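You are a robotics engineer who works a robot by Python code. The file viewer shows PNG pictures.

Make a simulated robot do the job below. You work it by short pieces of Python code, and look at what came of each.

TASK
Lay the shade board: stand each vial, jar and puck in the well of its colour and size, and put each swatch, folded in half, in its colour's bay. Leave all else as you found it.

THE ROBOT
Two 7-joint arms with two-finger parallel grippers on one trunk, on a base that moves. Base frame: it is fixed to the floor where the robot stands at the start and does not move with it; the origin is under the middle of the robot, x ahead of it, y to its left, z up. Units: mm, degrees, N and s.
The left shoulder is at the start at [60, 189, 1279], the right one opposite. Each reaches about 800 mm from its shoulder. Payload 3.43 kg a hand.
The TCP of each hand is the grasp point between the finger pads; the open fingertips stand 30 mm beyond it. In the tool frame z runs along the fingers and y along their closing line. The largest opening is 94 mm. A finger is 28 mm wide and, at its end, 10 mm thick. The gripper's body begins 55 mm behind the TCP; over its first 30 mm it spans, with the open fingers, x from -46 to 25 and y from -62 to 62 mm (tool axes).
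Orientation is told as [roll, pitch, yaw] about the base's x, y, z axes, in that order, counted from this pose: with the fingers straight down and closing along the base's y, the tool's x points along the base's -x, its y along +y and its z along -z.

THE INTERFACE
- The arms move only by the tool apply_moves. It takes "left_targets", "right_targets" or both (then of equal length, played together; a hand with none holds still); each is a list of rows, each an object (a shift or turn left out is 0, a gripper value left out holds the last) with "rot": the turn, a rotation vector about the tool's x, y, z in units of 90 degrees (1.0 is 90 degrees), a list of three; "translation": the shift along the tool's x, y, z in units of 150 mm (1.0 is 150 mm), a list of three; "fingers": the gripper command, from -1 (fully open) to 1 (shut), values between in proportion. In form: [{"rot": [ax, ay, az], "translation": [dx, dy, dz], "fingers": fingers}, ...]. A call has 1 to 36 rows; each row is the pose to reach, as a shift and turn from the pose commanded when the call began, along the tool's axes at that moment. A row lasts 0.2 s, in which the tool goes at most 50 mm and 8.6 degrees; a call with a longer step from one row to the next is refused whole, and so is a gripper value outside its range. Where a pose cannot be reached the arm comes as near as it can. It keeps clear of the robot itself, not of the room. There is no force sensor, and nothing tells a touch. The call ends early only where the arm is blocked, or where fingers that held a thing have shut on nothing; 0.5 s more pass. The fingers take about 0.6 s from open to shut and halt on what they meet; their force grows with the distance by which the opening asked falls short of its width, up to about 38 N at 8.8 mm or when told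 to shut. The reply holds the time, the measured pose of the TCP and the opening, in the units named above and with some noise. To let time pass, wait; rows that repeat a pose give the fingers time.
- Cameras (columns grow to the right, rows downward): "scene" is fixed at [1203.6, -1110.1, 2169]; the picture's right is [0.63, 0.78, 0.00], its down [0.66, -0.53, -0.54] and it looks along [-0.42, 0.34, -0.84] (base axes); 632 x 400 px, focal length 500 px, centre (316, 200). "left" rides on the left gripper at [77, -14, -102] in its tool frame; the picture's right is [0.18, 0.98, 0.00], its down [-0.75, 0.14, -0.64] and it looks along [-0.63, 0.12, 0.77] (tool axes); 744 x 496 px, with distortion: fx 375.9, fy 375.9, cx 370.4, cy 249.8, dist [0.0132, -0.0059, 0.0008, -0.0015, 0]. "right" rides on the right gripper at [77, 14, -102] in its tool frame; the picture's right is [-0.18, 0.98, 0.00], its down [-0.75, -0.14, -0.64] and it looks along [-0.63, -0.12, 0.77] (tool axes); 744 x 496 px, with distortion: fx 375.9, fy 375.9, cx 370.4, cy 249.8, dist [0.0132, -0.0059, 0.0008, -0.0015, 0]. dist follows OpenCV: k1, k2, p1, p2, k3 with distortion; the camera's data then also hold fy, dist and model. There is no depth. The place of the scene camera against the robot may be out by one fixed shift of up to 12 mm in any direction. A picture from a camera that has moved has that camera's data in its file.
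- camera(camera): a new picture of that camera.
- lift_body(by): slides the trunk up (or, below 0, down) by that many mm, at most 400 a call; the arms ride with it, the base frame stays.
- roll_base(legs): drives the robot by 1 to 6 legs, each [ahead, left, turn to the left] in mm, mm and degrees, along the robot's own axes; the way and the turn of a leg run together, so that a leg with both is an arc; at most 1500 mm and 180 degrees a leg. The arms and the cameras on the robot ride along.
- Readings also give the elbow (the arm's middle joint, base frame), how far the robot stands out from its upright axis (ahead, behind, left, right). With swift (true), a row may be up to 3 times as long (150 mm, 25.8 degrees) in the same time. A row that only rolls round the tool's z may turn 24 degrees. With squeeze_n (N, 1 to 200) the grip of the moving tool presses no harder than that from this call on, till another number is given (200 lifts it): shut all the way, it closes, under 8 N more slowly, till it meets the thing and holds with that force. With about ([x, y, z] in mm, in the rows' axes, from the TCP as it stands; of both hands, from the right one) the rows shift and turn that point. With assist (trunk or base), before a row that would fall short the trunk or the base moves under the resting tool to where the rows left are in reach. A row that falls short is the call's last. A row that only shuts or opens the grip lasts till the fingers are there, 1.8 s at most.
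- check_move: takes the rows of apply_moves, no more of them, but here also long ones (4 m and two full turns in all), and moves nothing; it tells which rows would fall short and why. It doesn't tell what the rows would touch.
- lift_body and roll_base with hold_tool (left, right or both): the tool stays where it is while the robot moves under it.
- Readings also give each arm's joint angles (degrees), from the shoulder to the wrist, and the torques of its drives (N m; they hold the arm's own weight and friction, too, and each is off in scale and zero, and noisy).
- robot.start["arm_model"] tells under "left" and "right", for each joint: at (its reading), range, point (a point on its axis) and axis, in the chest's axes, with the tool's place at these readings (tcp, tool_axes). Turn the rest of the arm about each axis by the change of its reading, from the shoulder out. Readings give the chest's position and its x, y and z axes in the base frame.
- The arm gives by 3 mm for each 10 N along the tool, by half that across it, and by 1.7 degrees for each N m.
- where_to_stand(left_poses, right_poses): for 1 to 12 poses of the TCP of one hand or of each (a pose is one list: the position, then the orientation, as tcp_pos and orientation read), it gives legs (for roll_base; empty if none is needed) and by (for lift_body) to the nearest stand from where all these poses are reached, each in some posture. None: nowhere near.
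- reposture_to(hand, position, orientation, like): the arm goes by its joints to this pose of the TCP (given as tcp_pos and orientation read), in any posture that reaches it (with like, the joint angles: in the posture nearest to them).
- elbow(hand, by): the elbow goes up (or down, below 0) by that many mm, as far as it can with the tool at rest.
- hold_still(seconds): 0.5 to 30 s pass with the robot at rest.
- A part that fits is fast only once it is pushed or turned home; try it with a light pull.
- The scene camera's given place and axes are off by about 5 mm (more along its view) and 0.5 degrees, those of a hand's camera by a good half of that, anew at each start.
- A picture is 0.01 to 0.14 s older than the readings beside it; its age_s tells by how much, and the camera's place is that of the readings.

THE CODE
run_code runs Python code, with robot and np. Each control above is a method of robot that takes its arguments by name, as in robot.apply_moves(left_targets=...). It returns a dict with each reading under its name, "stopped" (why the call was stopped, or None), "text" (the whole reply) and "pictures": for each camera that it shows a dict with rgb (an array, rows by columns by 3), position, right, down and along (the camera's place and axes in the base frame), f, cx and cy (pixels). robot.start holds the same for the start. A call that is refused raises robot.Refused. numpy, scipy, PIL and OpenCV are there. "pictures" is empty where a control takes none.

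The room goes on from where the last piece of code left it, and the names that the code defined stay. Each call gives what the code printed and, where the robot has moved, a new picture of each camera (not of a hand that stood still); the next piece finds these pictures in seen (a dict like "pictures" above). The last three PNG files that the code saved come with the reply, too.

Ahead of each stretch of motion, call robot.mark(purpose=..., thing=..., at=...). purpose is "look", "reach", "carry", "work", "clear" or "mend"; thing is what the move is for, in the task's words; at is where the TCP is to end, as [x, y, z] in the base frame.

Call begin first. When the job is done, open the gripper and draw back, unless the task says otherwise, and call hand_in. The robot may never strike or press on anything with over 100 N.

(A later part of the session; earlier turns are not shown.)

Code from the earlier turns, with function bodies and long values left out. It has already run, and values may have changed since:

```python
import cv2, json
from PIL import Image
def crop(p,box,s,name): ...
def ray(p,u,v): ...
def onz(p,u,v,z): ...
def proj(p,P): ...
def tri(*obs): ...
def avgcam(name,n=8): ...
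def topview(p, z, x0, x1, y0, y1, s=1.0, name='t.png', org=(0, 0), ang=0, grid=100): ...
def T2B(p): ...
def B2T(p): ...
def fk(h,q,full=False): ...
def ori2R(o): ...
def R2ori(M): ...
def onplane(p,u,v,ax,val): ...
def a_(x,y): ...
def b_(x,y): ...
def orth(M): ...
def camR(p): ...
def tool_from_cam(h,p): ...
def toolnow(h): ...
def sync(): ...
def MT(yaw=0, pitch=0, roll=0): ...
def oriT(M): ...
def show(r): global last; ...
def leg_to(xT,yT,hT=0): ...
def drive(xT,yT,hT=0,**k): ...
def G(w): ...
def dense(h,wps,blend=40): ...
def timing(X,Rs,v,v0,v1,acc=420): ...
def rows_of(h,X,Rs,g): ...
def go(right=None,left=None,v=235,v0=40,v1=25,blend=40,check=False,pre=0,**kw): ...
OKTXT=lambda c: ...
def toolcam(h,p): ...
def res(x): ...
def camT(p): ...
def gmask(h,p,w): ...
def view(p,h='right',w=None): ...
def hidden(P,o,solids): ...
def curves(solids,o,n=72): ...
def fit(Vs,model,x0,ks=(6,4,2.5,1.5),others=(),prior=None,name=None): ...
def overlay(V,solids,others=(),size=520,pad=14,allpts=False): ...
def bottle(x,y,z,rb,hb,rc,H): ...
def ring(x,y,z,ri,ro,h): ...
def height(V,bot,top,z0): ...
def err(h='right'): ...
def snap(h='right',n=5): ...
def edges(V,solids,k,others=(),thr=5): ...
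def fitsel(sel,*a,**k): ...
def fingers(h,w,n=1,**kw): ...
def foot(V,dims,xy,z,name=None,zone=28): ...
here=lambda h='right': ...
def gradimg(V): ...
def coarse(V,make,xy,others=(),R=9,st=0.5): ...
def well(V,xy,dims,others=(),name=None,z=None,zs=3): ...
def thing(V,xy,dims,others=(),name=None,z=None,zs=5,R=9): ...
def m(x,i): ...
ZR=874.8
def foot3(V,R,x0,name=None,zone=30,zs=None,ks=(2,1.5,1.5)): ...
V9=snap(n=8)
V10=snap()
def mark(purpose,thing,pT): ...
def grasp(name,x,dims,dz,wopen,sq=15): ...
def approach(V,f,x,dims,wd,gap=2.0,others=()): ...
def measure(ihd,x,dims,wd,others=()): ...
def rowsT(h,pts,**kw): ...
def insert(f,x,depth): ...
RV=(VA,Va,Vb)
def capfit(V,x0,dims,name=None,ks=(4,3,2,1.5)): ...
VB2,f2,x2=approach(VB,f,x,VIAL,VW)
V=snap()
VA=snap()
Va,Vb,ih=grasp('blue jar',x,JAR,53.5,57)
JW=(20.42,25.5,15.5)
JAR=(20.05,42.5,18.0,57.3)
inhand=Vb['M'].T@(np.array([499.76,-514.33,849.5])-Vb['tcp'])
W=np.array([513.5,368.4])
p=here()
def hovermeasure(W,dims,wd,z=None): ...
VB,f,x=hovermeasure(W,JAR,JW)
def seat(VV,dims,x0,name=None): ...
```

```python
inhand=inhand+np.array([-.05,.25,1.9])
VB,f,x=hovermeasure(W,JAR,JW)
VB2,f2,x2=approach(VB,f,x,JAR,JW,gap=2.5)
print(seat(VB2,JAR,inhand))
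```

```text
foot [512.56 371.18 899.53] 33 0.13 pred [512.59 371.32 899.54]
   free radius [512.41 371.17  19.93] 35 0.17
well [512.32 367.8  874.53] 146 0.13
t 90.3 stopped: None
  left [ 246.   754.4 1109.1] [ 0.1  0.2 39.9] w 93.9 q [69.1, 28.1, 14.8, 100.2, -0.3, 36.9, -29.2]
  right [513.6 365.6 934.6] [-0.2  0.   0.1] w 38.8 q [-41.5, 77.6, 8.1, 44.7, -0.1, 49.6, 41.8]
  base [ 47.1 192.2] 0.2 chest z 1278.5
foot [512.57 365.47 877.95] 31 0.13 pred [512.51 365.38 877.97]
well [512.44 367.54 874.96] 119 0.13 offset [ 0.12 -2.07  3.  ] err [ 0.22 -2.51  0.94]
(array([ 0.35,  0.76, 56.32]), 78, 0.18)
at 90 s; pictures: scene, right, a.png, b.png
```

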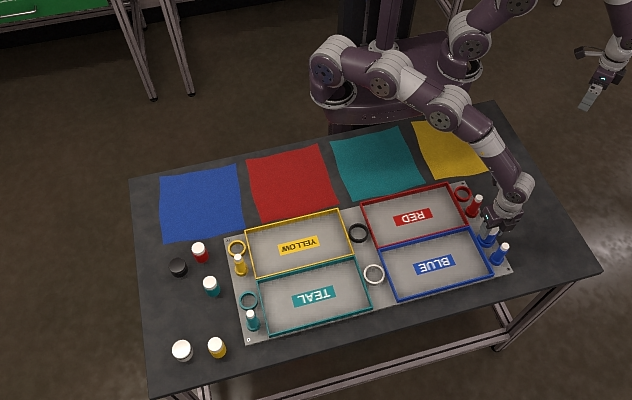

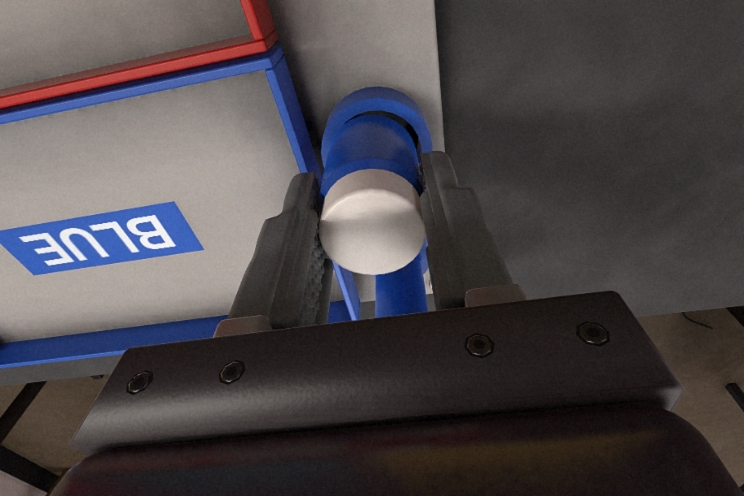

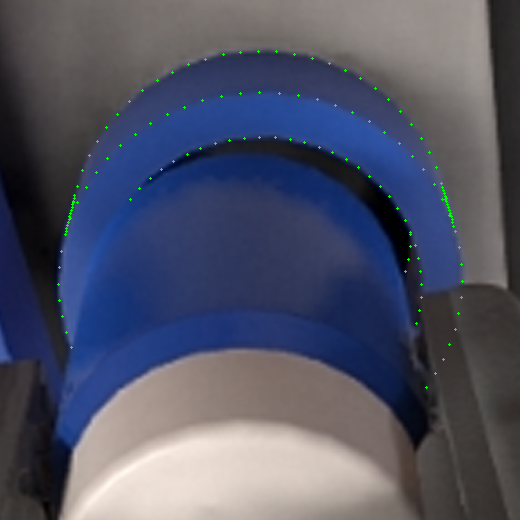

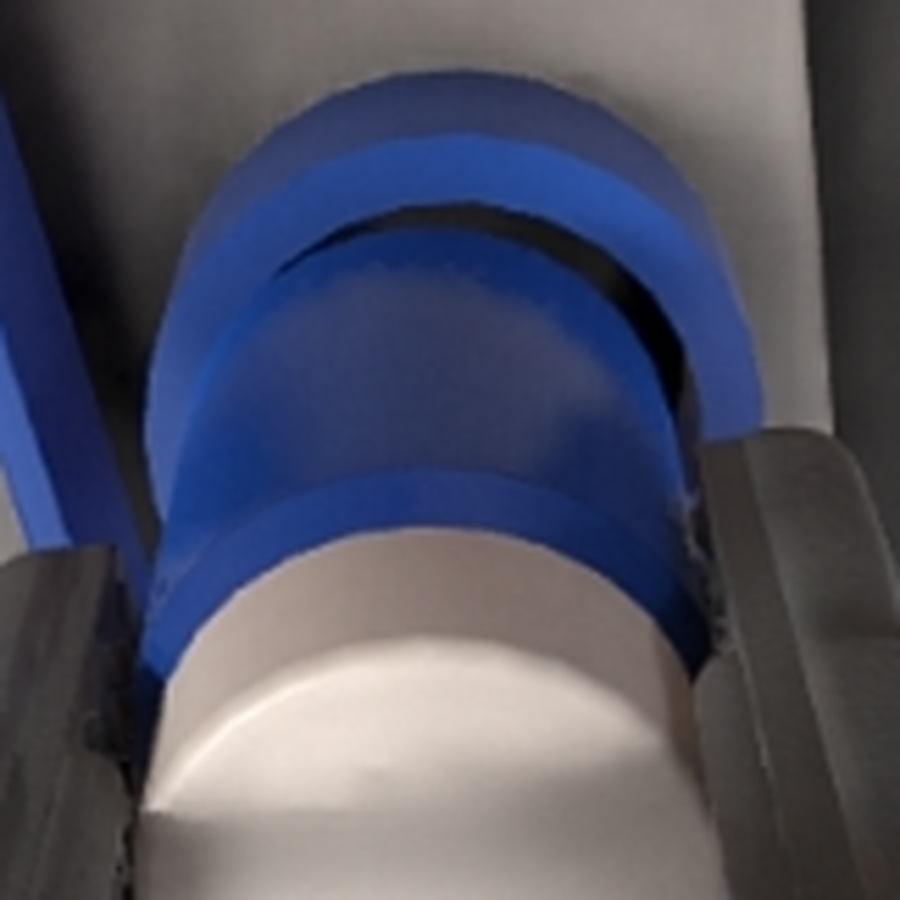

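```python
ok=insert(f2,x2+[0,.05,0],15.5)
V=snap();crop(V,(290,80,460,300),4,'c.png')
s_=seat(V,JAR,inhand);print(s_,V['tcp']+V['M']@s_[0])
```

```text
t 91.5 stopped: None
  left [ 246.   754.4 1109.1] [ 0.1  0.2 39.9] w 93.9 q [69.1, 28.1, 14.8, 100.2, -0.3, 36.9, -29.3]
  right [513.4 367.9 926.9] [-0.3  0.   0.1] w 38.8 q [-41.7, 79.6, 7.5, 43.0, -0.2, 50.0, 42.0]
  base [ 47.1 192.2] 0.2 chest z 1278.5
entry [-0.21  0.28 -0.85] [0.47, -19.34, -10.12, -4.58, 0.2, 0.0, -0.04]
t 93.0 stopped: None
  left [ 245.9  754.4 1109.1] [ 0.1  0.2 39.9] w 93.9 q [69.1, 28.1, 14.8, 100.3, -0.3, 36.9, -29.3]
  right [513.4 367.9 916.7] [-0.1  0.   0.1] w 38.8 q [-41.7, 81.6, 7.1, 41.6, -0.1, 49.7, 41.9]
  base [ 47.1 192.2] 0.2 chest z 1278.6
floor [-0.11  0.13  0.64] [0.82, -16.63, -8.96, -4.03, 0.11, 0.07, -0.05]
(array([ 0.23,  0.72, 56.48]), 67, 0.19) [512.58976192 367.82141006 859.31543666]
at 93 s; pictures: scene, right, c.png
```

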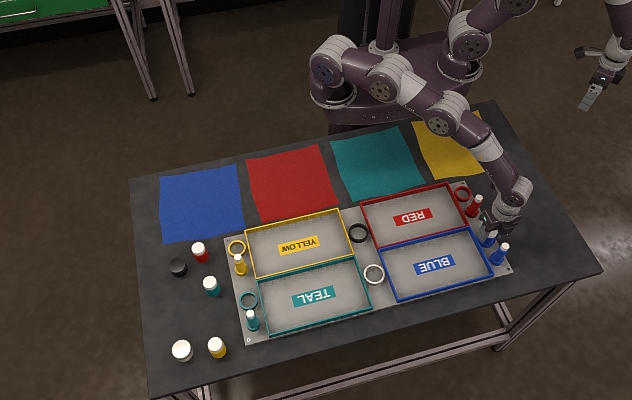

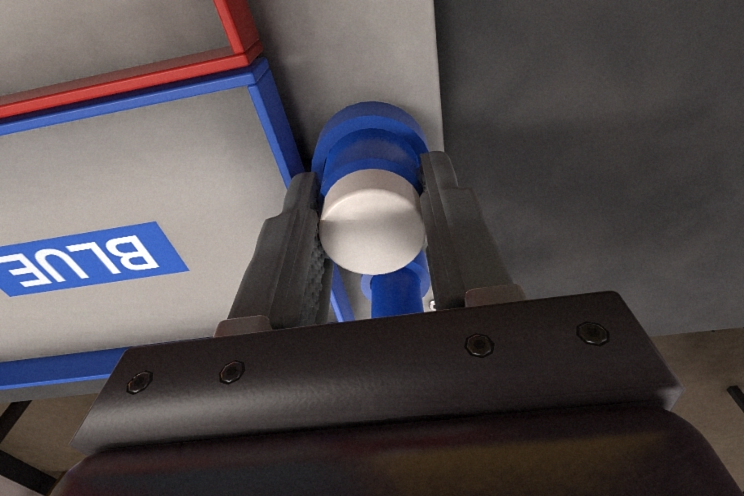

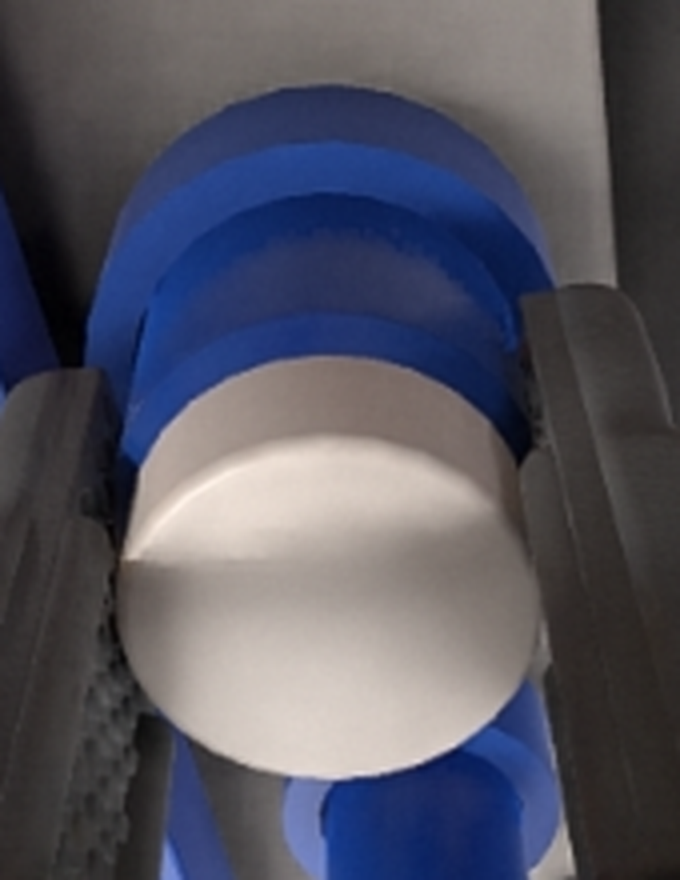

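```python
mark('clear','blue jar',here());r=fingers('right',56)
p=here();hov=np.array([350,-453,965.]);mark('reach','red jar',hov)
r=go(right=[((p[0],p[1],1005),),((hov[0],hov[1],1005),MT(0),64),(hov,)],blend=[28,30])
VA=snap()
x,n,e=thing(VA,hov[:2],JAR,name='a.png',z=849.5);print(x.round(2),n,e,err())
```

```text
t 93.6 stopped: None
  left [ 246.   754.4 1109.1] [ 0.1  0.2 39.9] w 93.9 q [69.1, 28.1, 14.8, 100.2, -0.3, 36.9, -29.2]
  right [513.1 366.9 915. ] [-0.1  0.1  0. ] w 55.9 q [-41.6, 81.6, 7.2, 41.6, 0.0, 49.5, 41.8]
  base [ 47.1 192.2] 0.2 chest z 1278.5
t 98.7 stopped: None
  left [ 245.5  753.  1109.9] [ 0.1  0.2 39.9] w 93.9 q [69.2, 28.5, 14.7, 99.9, -0.3, 37.0, -29.3]
  right [ 351.6 -457.3  963.8] [ 0.2 -0.   0.3] w 64.6 q [62.2, 65.2, 14.6, 56.0, 0.2, 44.3, -62.4]
  base [ 47.1 192.2] 0.2 chest z 1278.4
[ 348.93 -453.5   848.63] 233 0.23 [ 0.80490351 -4.91603477 -1.8502085 ]
at 99 s; pictures: scene, right, a.png
```

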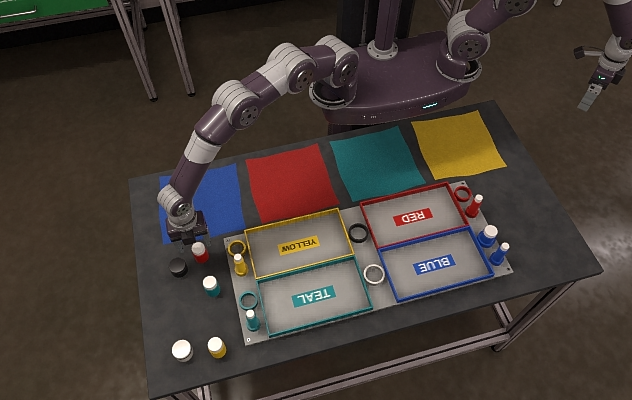

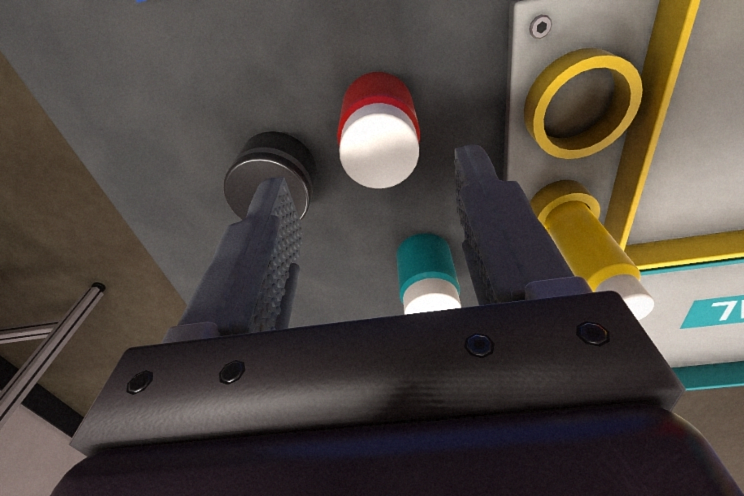

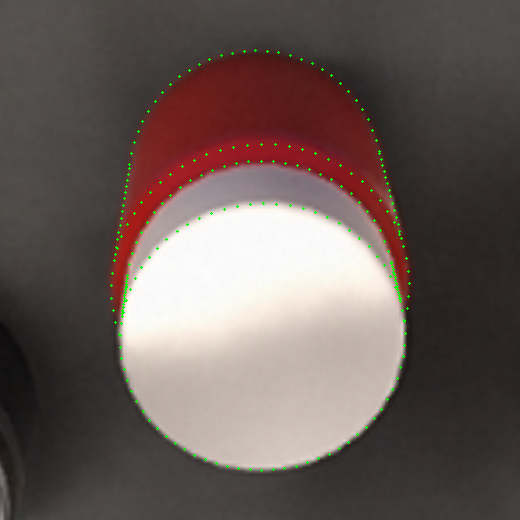

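```python
PUCK=(24,32)
def disc(x,y,z,R,H): return [(x,y,z,z+H,-1,R)]
c=coarse(VA,lambda a,b:disc(a,b,849,24,32),(374,-521));xp,n,e=fit([VA],lambda v,i:disc(v[0],v[1],849,v[2],v[3]),[*c,24,32],ks=(3,2,1.5),name='c.png');print('black puck',xp.round(2),n,e)
VRJ=VA
sync()
Va,Vb,ih=grasp('red jar',x+[0,0,.6],JAR,52.5,54,sq=24)
def footseat(Vb,R,x0):
    xx,n,e=fitsel(lambda P:P[:,2]<x0[2]+20,[Vb],lambda v,i:[(v[0],v[1],x0[2],x0[2]+41.5,-1,v[2])],[*x0[:2],R],ks=(2,1.5,1.5));print('   foot',xx.round(2),n,e);return xx
for VV in(VA,Va,Vb): footseat(VV,20.05,np.r_[x[:2],849.3])
s0=seat(Vb,JAR,ih);print(s0)
```

```text
black puck [ 372.79 -520.73   22.84   36.  ] 92 0.31
t 100.7 stopped: None
  left [ 245.4  753.  1110. ] [ 0.2  0.2 39.9] w 93.9 q [69.2, 28.5, 14.7, 99.9, -0.3, 37.0, -29.3]
  right [ 350.3 -452.2  902.6] [ 0.3 -0.3  0.3] w 53.6 q [62.1, 74.2, 14.6, 50.5, 0.6, 40.8, -62.6]
  base [ 47.1 192.2] 0.2 chest z 1278.3
before [ 348.18 -453.83  849.17] [ 1.58 -1.14 52.74] 176 0.23
t 101.7 stopped: None
  left [ 245.5  753.  1109.9] [ 0.2  0.2 39.9] w 93.9 q [69.2, 28.5, 14.7, 99.9, -0.3, 37.0, -29.3]
  right [ 350.3 -451.8  902.9] [ 0.3 -0.1  0.3] w 38.8 q [62.1, 74.2, 14.6, 50.5, 0.5, 41.0, -62.5]
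  base [ 47.1 192.2] 0.2 chest z 1278.3
after [ 348.   -451.87  849.13] [ 1.53  0.39 53.1 ] 95 0.2
   foot [ 349.13 -453.4    20.15] 46 0.08
   foot [ 348.23 -453.76   20.09] 46 0.06
   foot [ 348.01 -451.78   20.12] 34 0.08
(array([ 1.63,  0.42, 53.03]), 75, 0.15)
at 102 s; pictures: scene, right, c.png, a.png
```

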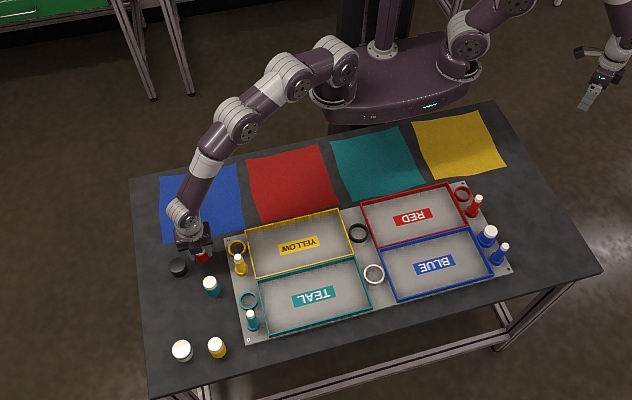

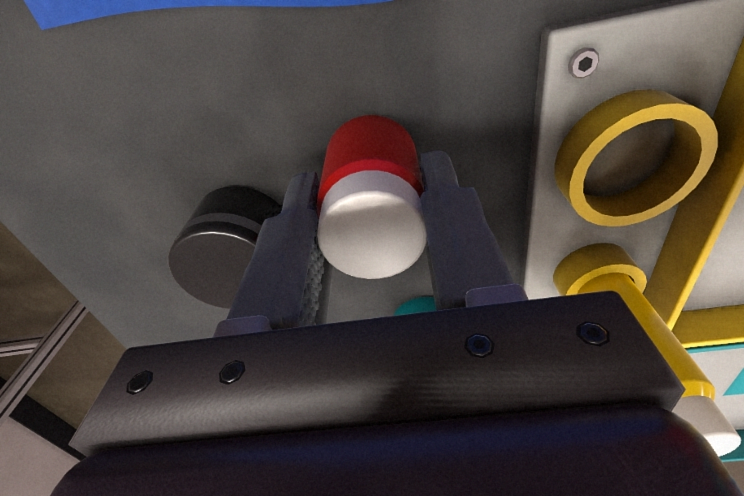

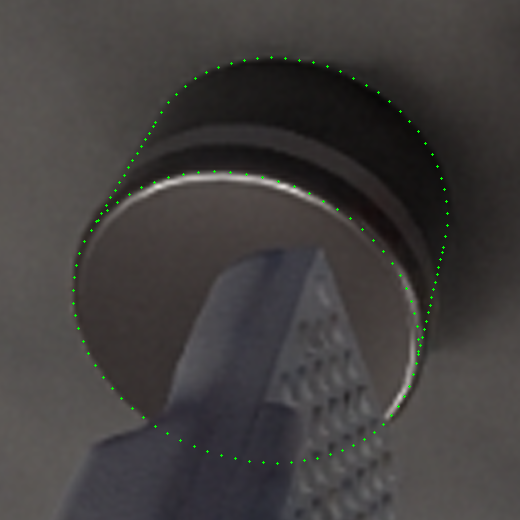

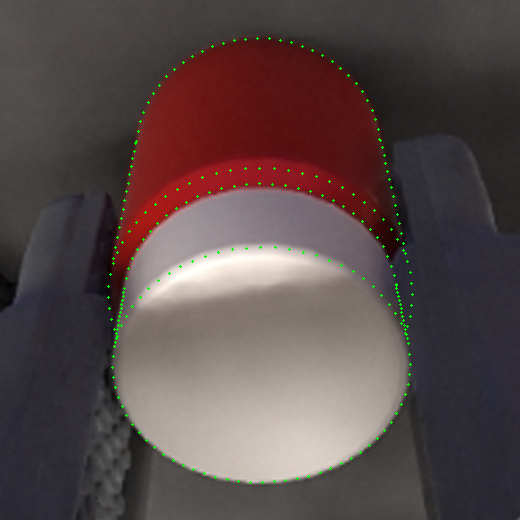

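```python
inhand=s0[0]+np.array([0.05,0,-.15])
W=np.array([346.8,365.6]);p=here();mark('carry','red jar',[*W,859.4+53])
r=go(right=[((p[0],p[1],1015),),((420,-30,1015),),((W[0]+1.5,W[1]-2,1005),MT(0)),((W[0]+1.5,W[1]-2,ZR+24+53),)],blend=[30,200,30])
VB=snap();s1=seat(VB,JAR,inhand);print(s1);inhand=s1[0]+np.array([0.05,0,-.15])
VB,f,x=hovermeasure(W,JAR,JW)
```

```text
t 107.4 stopped: None
  left [ 245.6  754.8 1109.1] [ 0.1  0.2 39.9] w 93.9 q [69.1, 28.1, 14.8, 100.2, -0.3, 36.9, -29.2]
  right [351.4 366.3 952.2] [-0.1  0.1  0. ] w 38.8 q [-55.7, 49.4, 28.0, 75.4, 0.2, 27.2, 55.7]
  base [ 47.1 192.2] 0.2 chest z 1278.4
(array([ 1.51,  0.6 , 52.76]), 72, 0.16)
foot [348.91 366.23 898.91] 31 0.15 pred [348.93 366.27 898.91]
   free radius [348.84 366.22  19.99] 32 0.16
well [347.9  364.85 874.66] 147 0.11
at 107 s; pictures: scene, right, a.png, b.png
```

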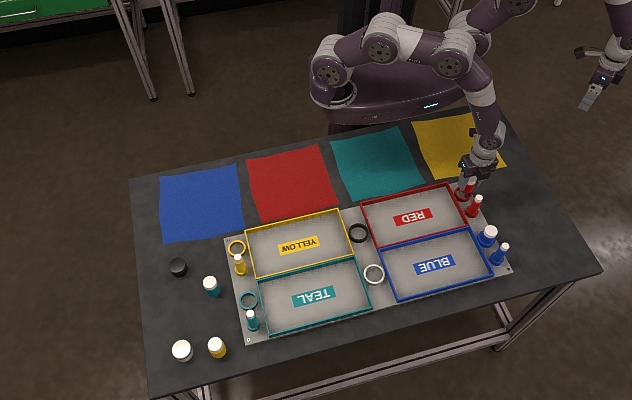

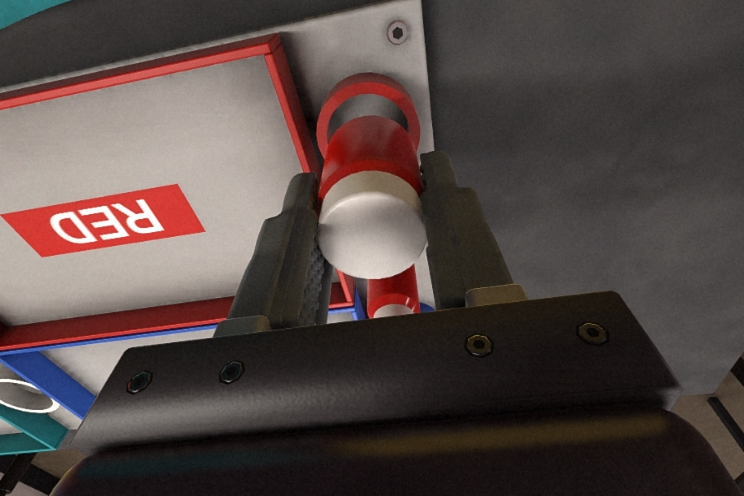

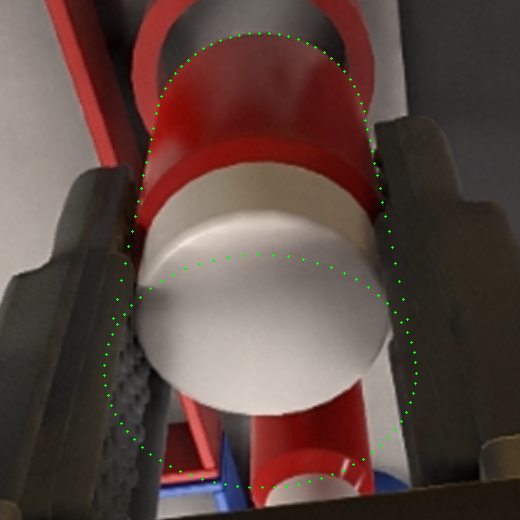

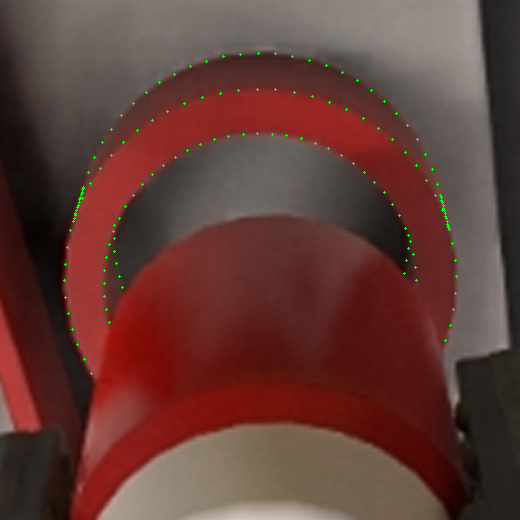

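```python
def place(VB,f,x,dims,wd,others=()):
    VB2,f2,x2=approach(VB,f,x,dims,wd,gap=2.5,others=others)
    assert np.linalg.norm((f2-x2)[:2])<2.8 and np.linalg.norm(x2-x)<1.6
    ok=insert(f2,x2,wd[2])
    V=snap();crop(V,(290,80,460,300),4,'c.png');return V,ok
V,ok=place(VB,f,x,JAR,JW)
s_=seat(V,JAR,inhand);print(s_,V['tcp']+V['M']@s_[0])
```

```text
t 108.5 stopped: None
  left [ 245.7  754.7 1109.2] [ 0.1  0.2 39.9] w 93.9 q [69.1, 28.1, 14.8, 100.2, -0.3, 36.9, -29.2]
  right [350.1 364.5 930.9] [-0.1  0.1  0. ] w 38.8 q [-55.8, 52.4, 28.5, 73.7, 0.2, 25.4, 55.8]
  base [ 47.1 192.2] 0.2 chest z 1278.4
foot [347.97 364.41 877.71] 32 0.1 pred [347.89 364.35 877.71]
well [347.99 364.62 874.8 ] 119 0.14 offset [-0.01 -0.21  2.91] err [2.32 1.68 0.27]
t 109.6 stopped: None
  left [ 245.7  754.7 1109.1] [ 0.1  0.2 39.9] w 93.9 q [69.1, 28.2, 14.8, 100.2, -0.3, 36.9, -29.2]
  right [350.3 365.  923.5] [-0.1  0.1  0. ] w 38.8 q [-55.8, 53.7, 28.5, 72.7, 0.1, 25.1, 55.8]
  base [ 47.1 192.2] 0.2 chest z 1278.4
entry [ 0.24  0.57 -0.48] [0.63, -16.63, -8.85, -2.94, 0.11, -0.02, -0.05]
t 110.5 stopped: None
  left [ 245.6  754.4 1109.4] [ 0.1  0.2 39.9] w 93.9 q [69.1, 28.2, 14.8, 100.2, -0.3, 36.9, -29.2]
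  right [350.1 364.7 913.2] [-0.   0.1 -0. ] w 38.8 q [-55.8, 55.5, 28.5, 71.6, 0.1, 24.4, 55.9]
  base [ 47.1 192.2] 0.2 chest z 1278.6
floor [-0.04  0.34  1.18] [0.39, -14.29, -7.28, -2.56, 0.2, -0.03, -0.06]
(array([ 1.5 ,  0.63, 52.86]), 65, 0.23) [348.01414684 365.06442307 859.83780631]
at 111 s; pictures: scene, right, a.png, b.png, c.png
```

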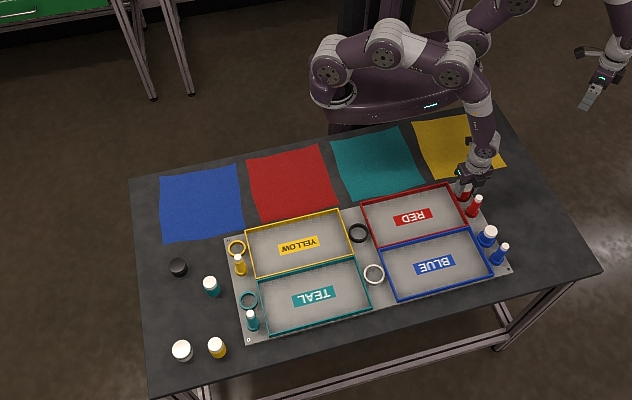

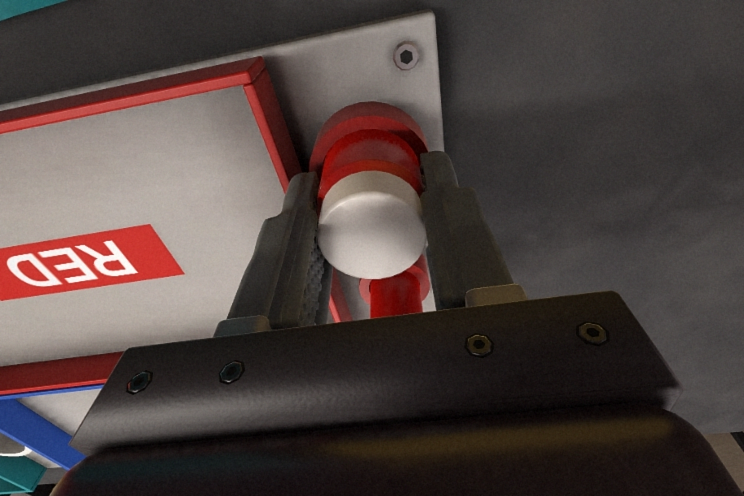

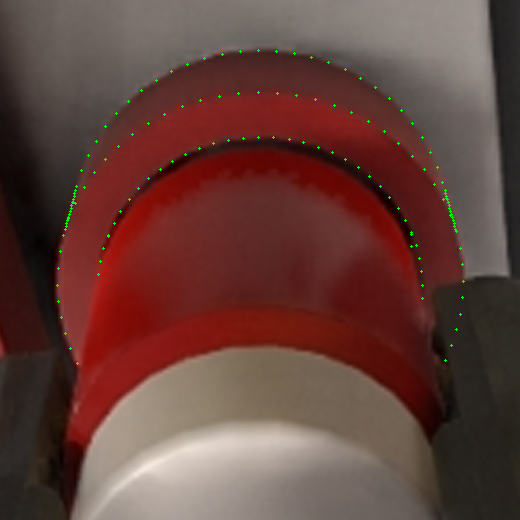

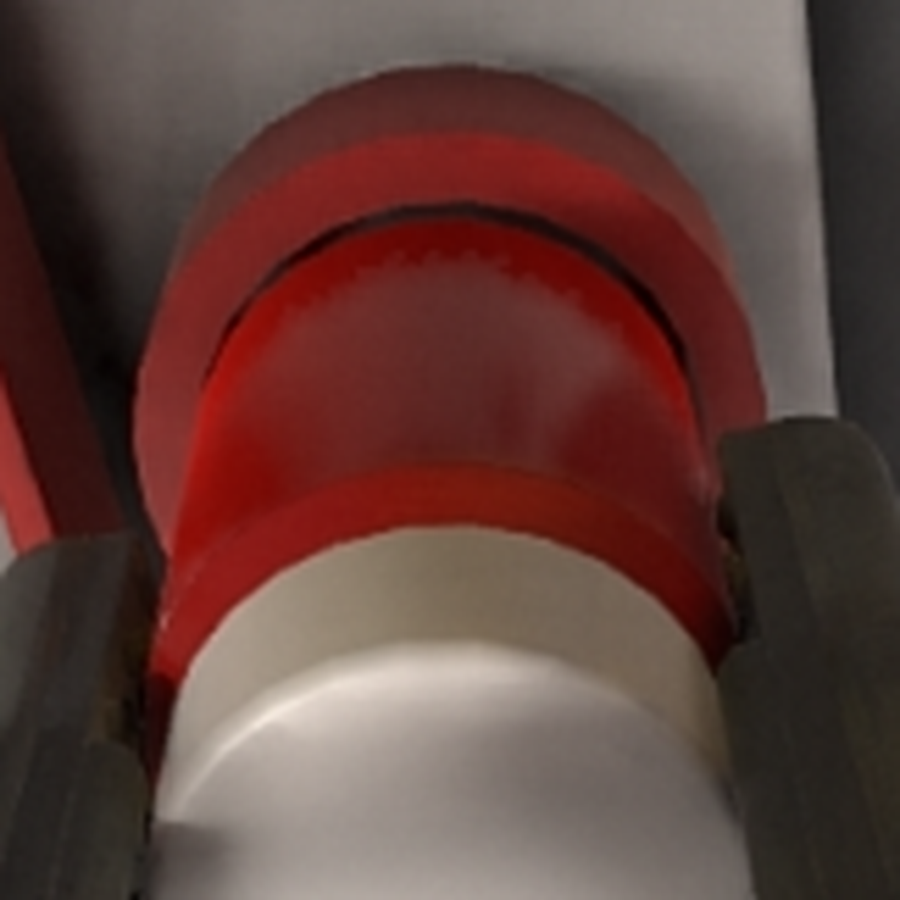

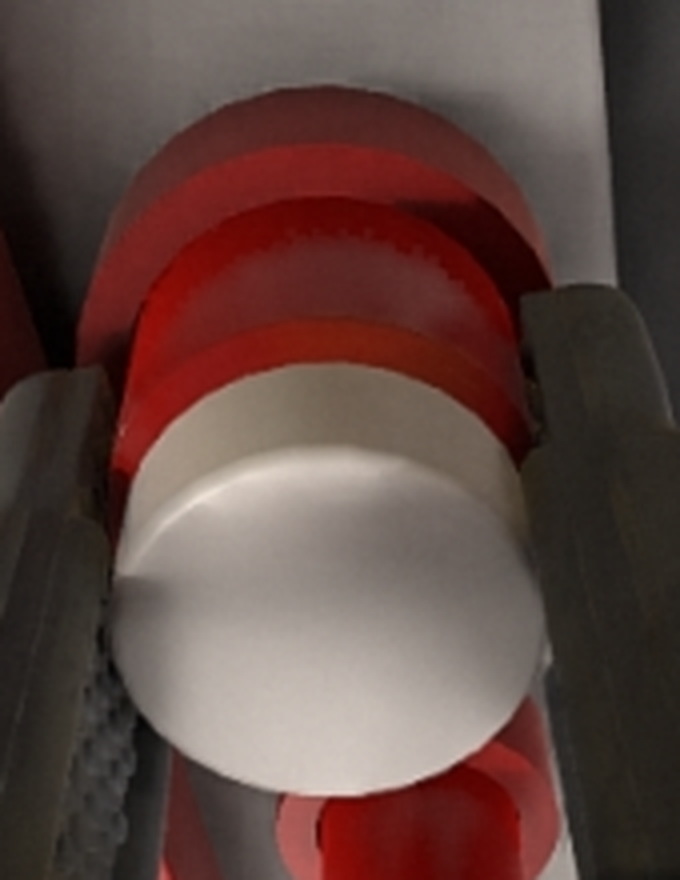

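```python
mark('clear','red jar',here());r=fingers('right',56)
p=here();hov=np.array([461,-437,1005.]);mark('reach','teal jar',hov)
r=go(right=[((p[0],p[1],1005),),((hov[0],hov[1]+329,1005),MT(0),64)],blend=[28])
r=drive(47,-135,0.2)
VA=snap()
x,n,e=thing(VA,hov[:2],JAR,name='a.png',z=849.5);print(x.round(2),n,e,err())
```

```text
t 111.1 stopped: None
  left [ 245.6  754.9 1109.1] [ 0.1  0.2 39.9] w 93.9 q [69.1, 28.1, 14.8, 100.2, -0.3, 36.9, -29.2]
  right [349.5 365.2 911.2] [-0.1  0.1  0. ] w 55.9 q [-55.9, 55.7, 28.5, 71.4, 0.3, 24.3, 55.8]
  base [ 47.1 192.2] 0.2 chest z 1278.4
t 114.6 stopped: None
  left [ 246.   754.2 1109.2] [ 0.1  0.2 39.9] w 93.9 q [69.2, 28.5, 14.7, 99.9, -0.3, 37.0, -29.3]
  right [ 462.8 -106.1 1006.5] [ 0.  -0.1 -0.3] w 65.0 q [17.2, 31.0, 33.7, 93.8, 0.1, 21.3, -16.8]
  base [ 47.1 192.2] 0.2 chest z 1278.5
t 117.2 stopped: None
  left [ 246.9  429.7 1109.7] [ 0.2  0.2 39.8] w 93.9 q [69.2, 28.5, 14.7, 99.9, -0.3, 37.0, -29.3]
  right [ 462.5 -430.6 1006.4] [-0.1 -0.1 -0.4] w 65.0 q [17.1, 31.0, 33.7, 93.9, -0.2, 21.2, -16.5]
  base [  45.  -132.8] 0.1 chest z 1278.4
[ 457.65 -437.1   848.74] 234 0.19 [0. 0. 0.]
at 117 s; pictures: scene, right, left, a.png
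```

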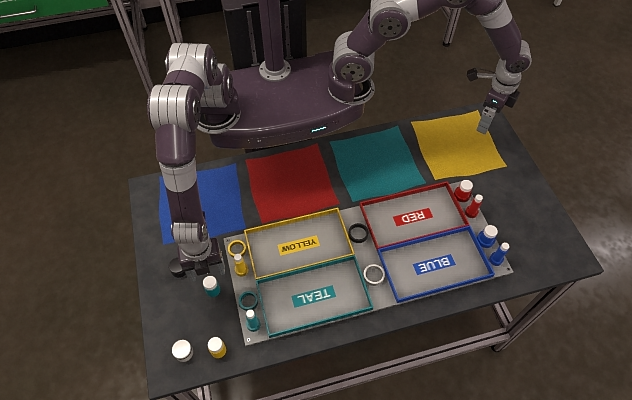

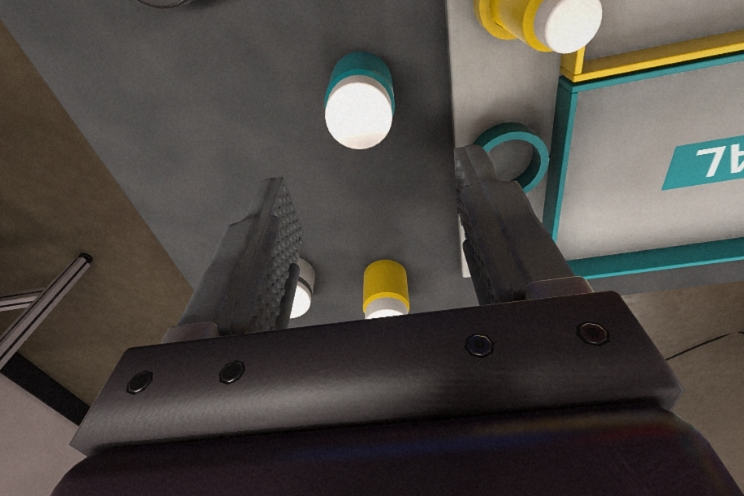

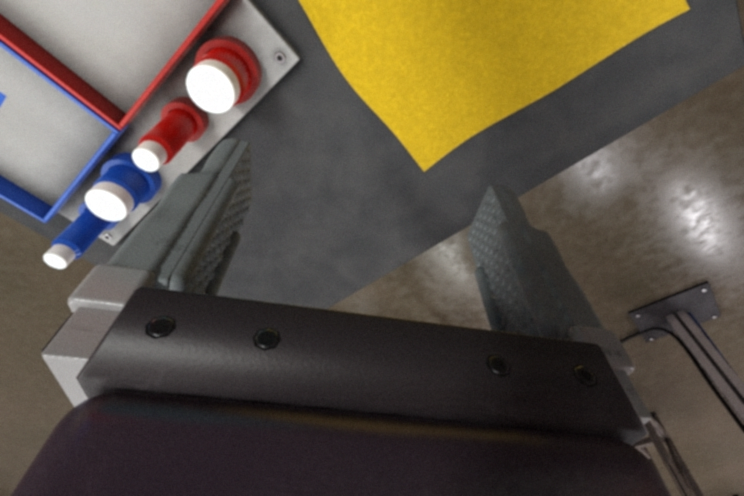

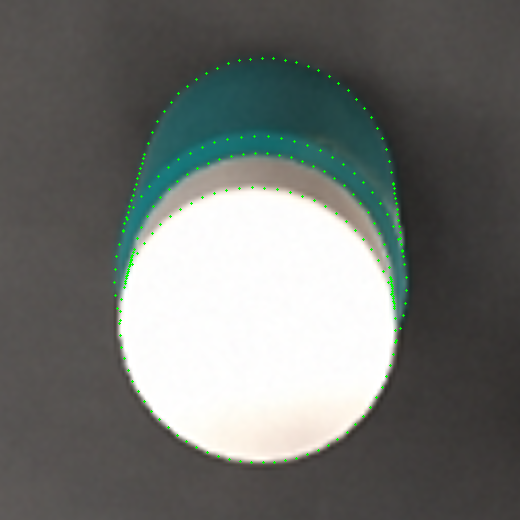

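```python
VL3=snap('left')
Va,Vb,ih=grasp('teal jar',x+[0,0,.6],JAR,52.5,55,sq=24)
s0=seat(Vb,JAR,ih);print(s0);inhand=s0[0]+np.array([0.05,0,-.15])
W=np.array([523,-346]);p=here();mark('carry','teal jar',[*W,859.4+53]);e=err()
h_=np.r_[W-e[:2]+[inhand[0],-inhand[1]],ZR+24+53]
r=go(right=[((p[0],p[1],965),),((h_[0],h_[1],965),MT(0)),(h_,)],blend=[25,12])
VB=snap();s1=seat(VB,JAR,inhand);print(s1);inhand=s1[0]+np.array([0.05,0,-.15])
VB,f,x=hovermeasure(W,JAR,JW)
```

```text
t 118.6 stopped: None
  left [ 246.8  430.7 1109.3] [ 0.1  0.2 39.8] w 93.9 q [69.2, 28.4, 14.7, 99.9, -0.3, 37.0, -29.4]
  right [ 457.7 -436.7  901.9] [-0.3 -0.1 -0.4] w 54.7 q [18.3, 47.7, 37.2, 83.2, -1.0, 11.7, -16.8]
  base [  45.  -132.7] 0.1 chest z 1278.2
before [ 456.78 -437.85  849.97] [ 0.47 -0.32 51.51] 176 0.27
t 119.6 stopped: None
  left [ 246.8  431.1 1109.1] [ 0.1  0.2 39.8] w 93.9 q [69.2, 28.5, 14.7, 99.9, -0.3, 37.0, -29.3]
  right [ 457.9 -436.4  902.9] [-0.2 -0.1 -0.4] w 38.8 q [18.3, 47.7, 37.0, 83.2, -0.4, 11.8, -17.3]
  base [  45.  -132.7] 0.1 chest z 1278.3
after [ 456.94 -436.36  849.83] [ 0.5   0.76 52.39] 87 0.26
(array([ 0.59,  0.77, 52.32]), 74, 0.21)
t 121.2 stopped: None
  left [ 246.9  430.7 1109.4] [ 0.1  0.2 39.8] w 93.9 q [69.2, 28.4, 14.7, 100.0, -0.3, 37.0, -29.4]
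  right [ 524.1 -346.3  953. ] [0.1 0.  0.2] w 38.8 q [3.7, 45.8, 30.8, 79.5, 0.3, 23.7, -4.0]
  base [  44.9 -132.7] 0.1 chest z 1278.3
(array([ 0.62,  0.72, 52.14]), 71, 0.31)
foot [ 522.82 -345.85  900.14] 31 0.1 pred [ 522.83 -346.08  900.15]
   free radius [ 522.73 -345.87   19.98] 32 0.08
well [ 520.57 -346.62  874.74] 147 0.15
at 121 s; pictures: scene, right, a.png, b.png
```

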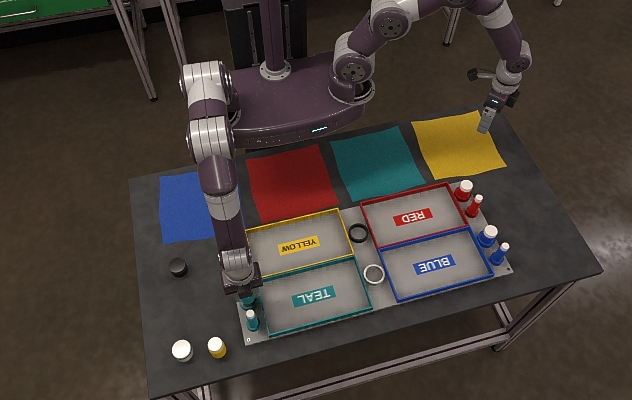

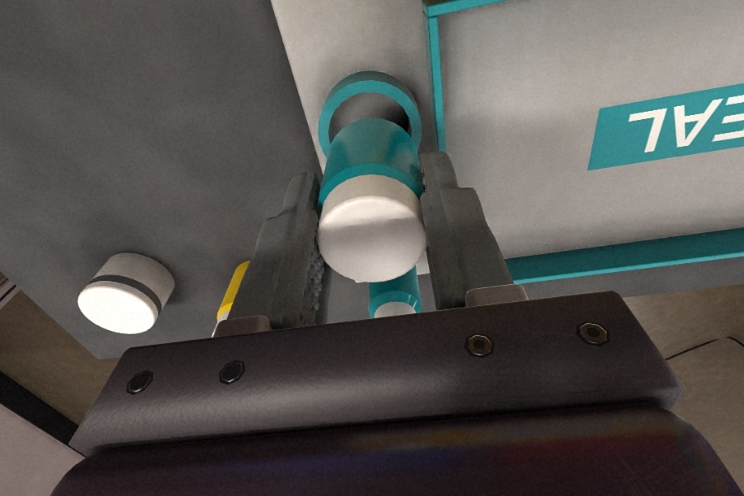

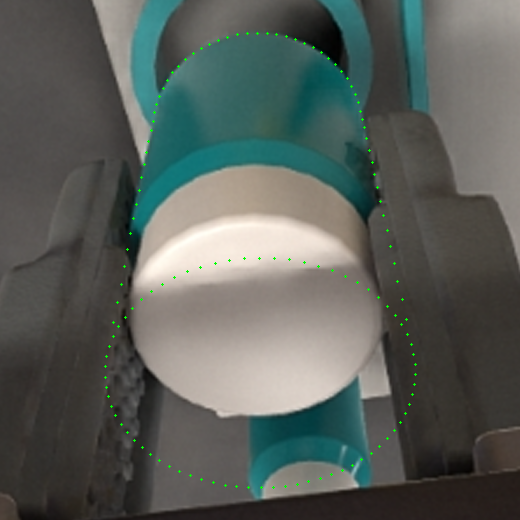

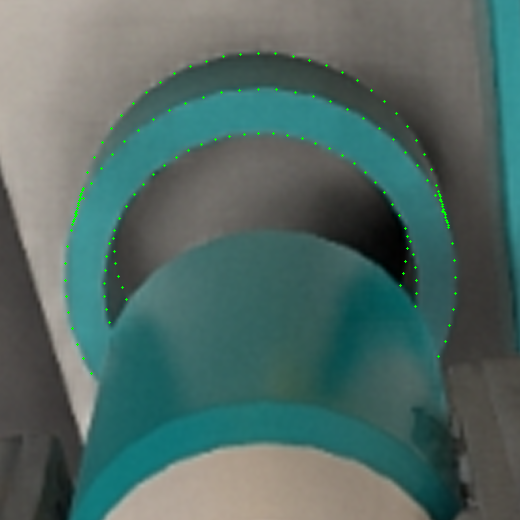

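```python
V,ok=place(VB,f,x,JAR,JW)
s_=seat(V,JAR,inhand);print(s_,V['tcp']+V['M']@s_[0])
```

```text
t 122.2 stopped: None
  left [ 246.8  431.1 1109.1] [ 0.1  0.2 39.8] w 93.9 q [69.2, 28.4, 14.7, 99.9, -0.3, 37.0, -29.4]
  right [ 522.  -346.5  929.9] [0.  0.  0.2] w 38.8 q [3.7, 49.2, 31.5, 77.5, 0.2, 21.7, -4.0]
  base [  45.  -132.7] 0.1 chest z 1278.2
foot [ 520.68 -346.25  877.24] 32 0.11 pred [ 520.62 -346.15  877.26]
well [ 520.54 -346.78  874.94] 116 0.12 offset [0.15 0.53 2.3 ] err [-0.25  1.37  0.36]
t 123.4 stopped: None
  left [ 246.9  431.  1109.1] [ 0.1  0.2 39.8] w 93.9 q [69.2, 28.4, 14.7, 99.9, -0.3, 37.0, -29.4]
  right [ 522.6 -347.6  923.3] [0.  0.  0.2] w 38.8 q [3.9, 50.4, 31.4, 76.7, 0.2, 21.4, -4.1]
  base [  45.  -132.7] 0.1 chest z 1278.2
entry [ 0.57 -0.64 -0.27] [0.24, -16.03, -8.26, -2.49, 0.03, 0.02, 0.03]
t 124.3 stopped: None
  left [ 246.5  431.2 1108.9] [ 0.1  0.2 39.8] w 93.9 q [69.2, 28.4, 14.7, 99.9, -0.3, 37.0, -29.4]
  right [ 521.9 -347.1  912.7] [-0.1 -0.1  0.1] w 38.8 q [3.8, 52.2, 31.5, 75.5, 0.0, 20.7, -3.7]
  base [  45.  -132.7] 0.1 chest z 1278.6
floor [ 0.16 -0.09  0.99] [0.07, -14.8, -7.3, -1.74, 0.04, 0.17, 0.02]
(array([ 0.8 ,  0.51, 52.03]), 54, 0.18) [ 520.55664346 -347.31045306  860.01813613]
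at 124 s; pictures: scene, right, a.png, b.png, c.png
```

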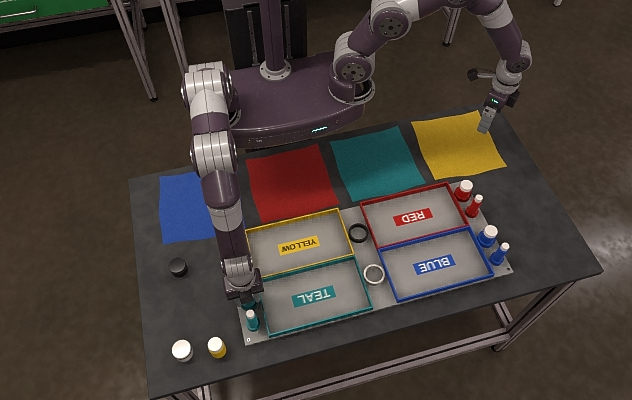

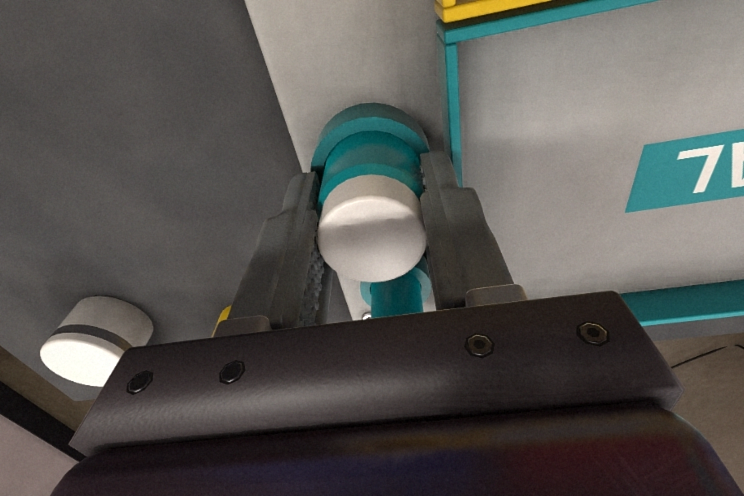

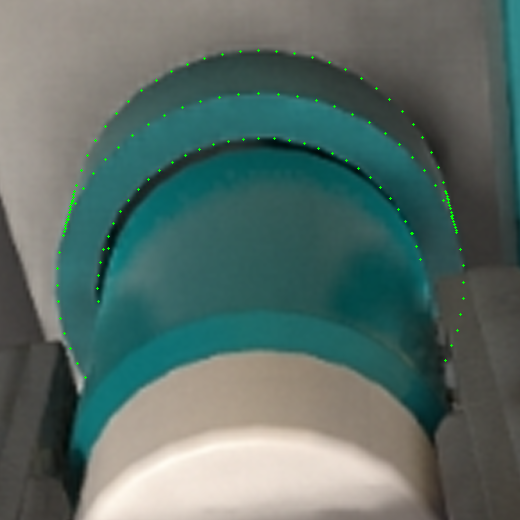

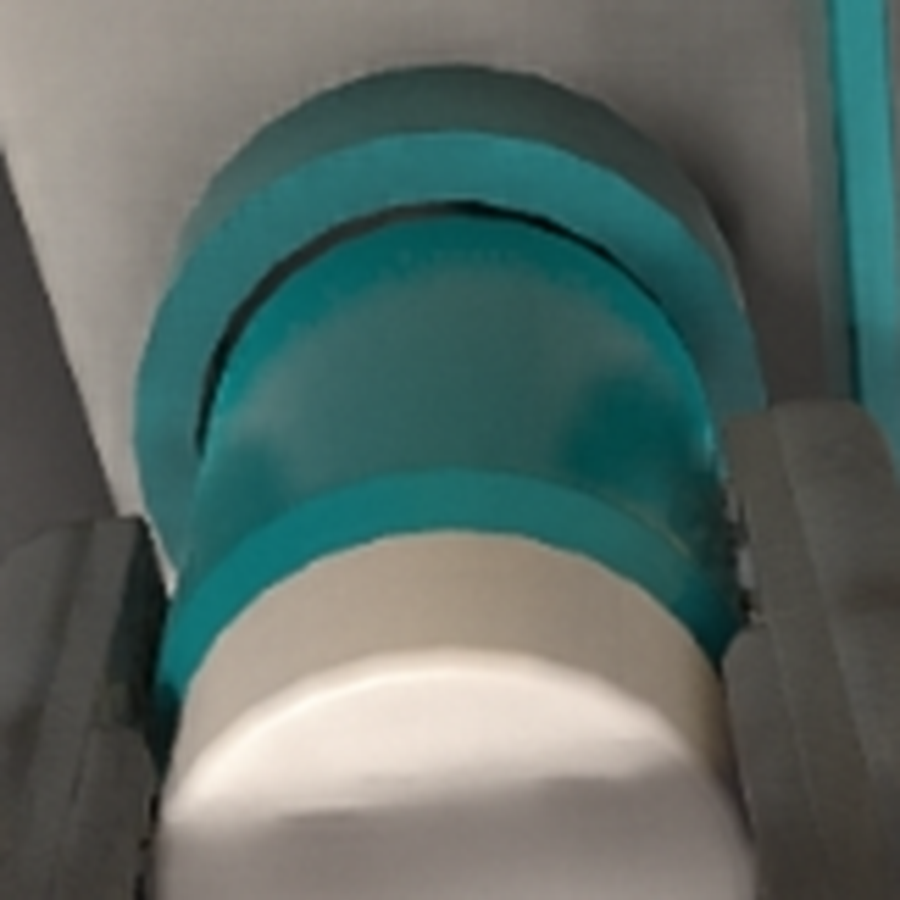

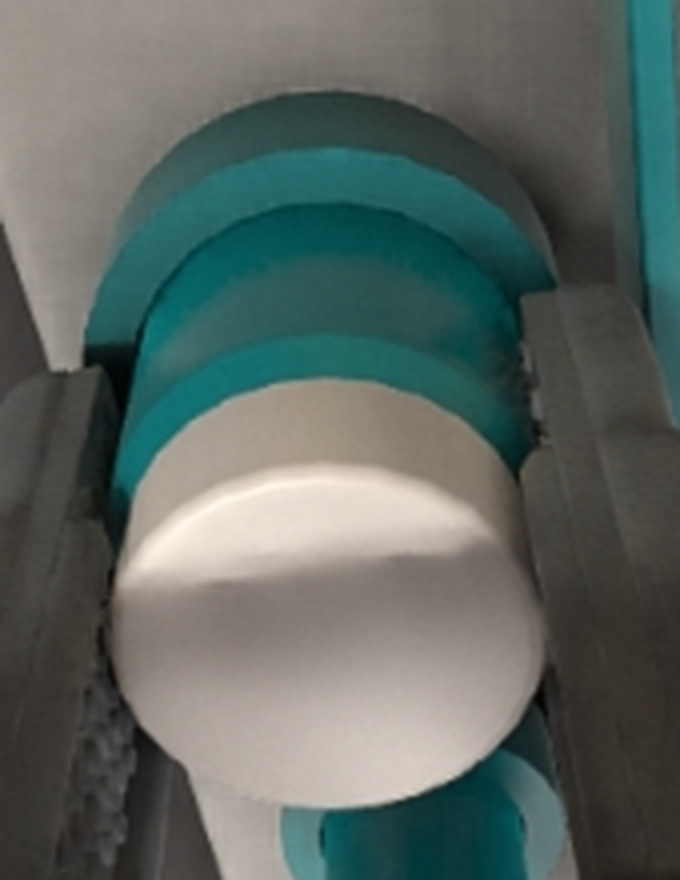

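```python
mark('clear','teal jar',here());r=fingers('right',55)
p=here();hov=np.array([628,-451,965.]);mark('reach','yellow jar',hov)
r=go(right=[((p[0],p[1],998),),((hov[0],hov[1],998),MT(0),62),(hov,)],blend=[26,30])
VA=snap()
x,n,e=thing(VA,hov[:2],JAR,name='a.png',z=849.5);print(x.round(2),n,e,err())
c=coarse(VA,lambda a,b:disc(a,b,849.3,23,35),(610,-538));xp,n,e=fit([VA],lambda v,i:disc(v[0],v[1],849.3,v[2],v[3]),[*c,23,35],ks=(3,2,1.5),name='c.png');print('white puck',xp.round(2),n,e)
```

```text
t 124.9 stopped: None
  left [ 246.6  431.  1108.9] [ 0.1  0.2 39.8] w 93.9 q [69.2, 28.4, 14.7, 99.9, -0.3, 37.0, -29.4]
  right [ 522.  -347.   911.7] [-0.2  0.   0.2] w 54.7 q [3.7, 52.3, 31.6, 75.4, -0.3, 20.6, -3.5]
  base [  45.  -132.7] 0.1 chest z 1278.5
t 127.0 stopped: None
  left [ 246.5  430.8 1109.1] [ 0.1  0.2 39.8] w 93.9 q [69.3, 28.4, 14.7, 100.0, -0.2, 37.0, -29.5]
  right [ 628.5 -449.7  966.4] [0.2 0.2 0.4] w 61.9 q [14.1, 69.1, 12.8, 49.1, 0.3, 49.2, -14.5]
  base [  44.9 -132.7] 0.1 chest z 1278.4
[ 629.56 -448.18  848.39] 226 0.29 [-0.0172302   0.6506772   0.77564059]
white puck [ 610.35 -535.5    23.69   33.58] 131 0.21
at 127 s; pictures: scene, right, a.png, c.png
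```

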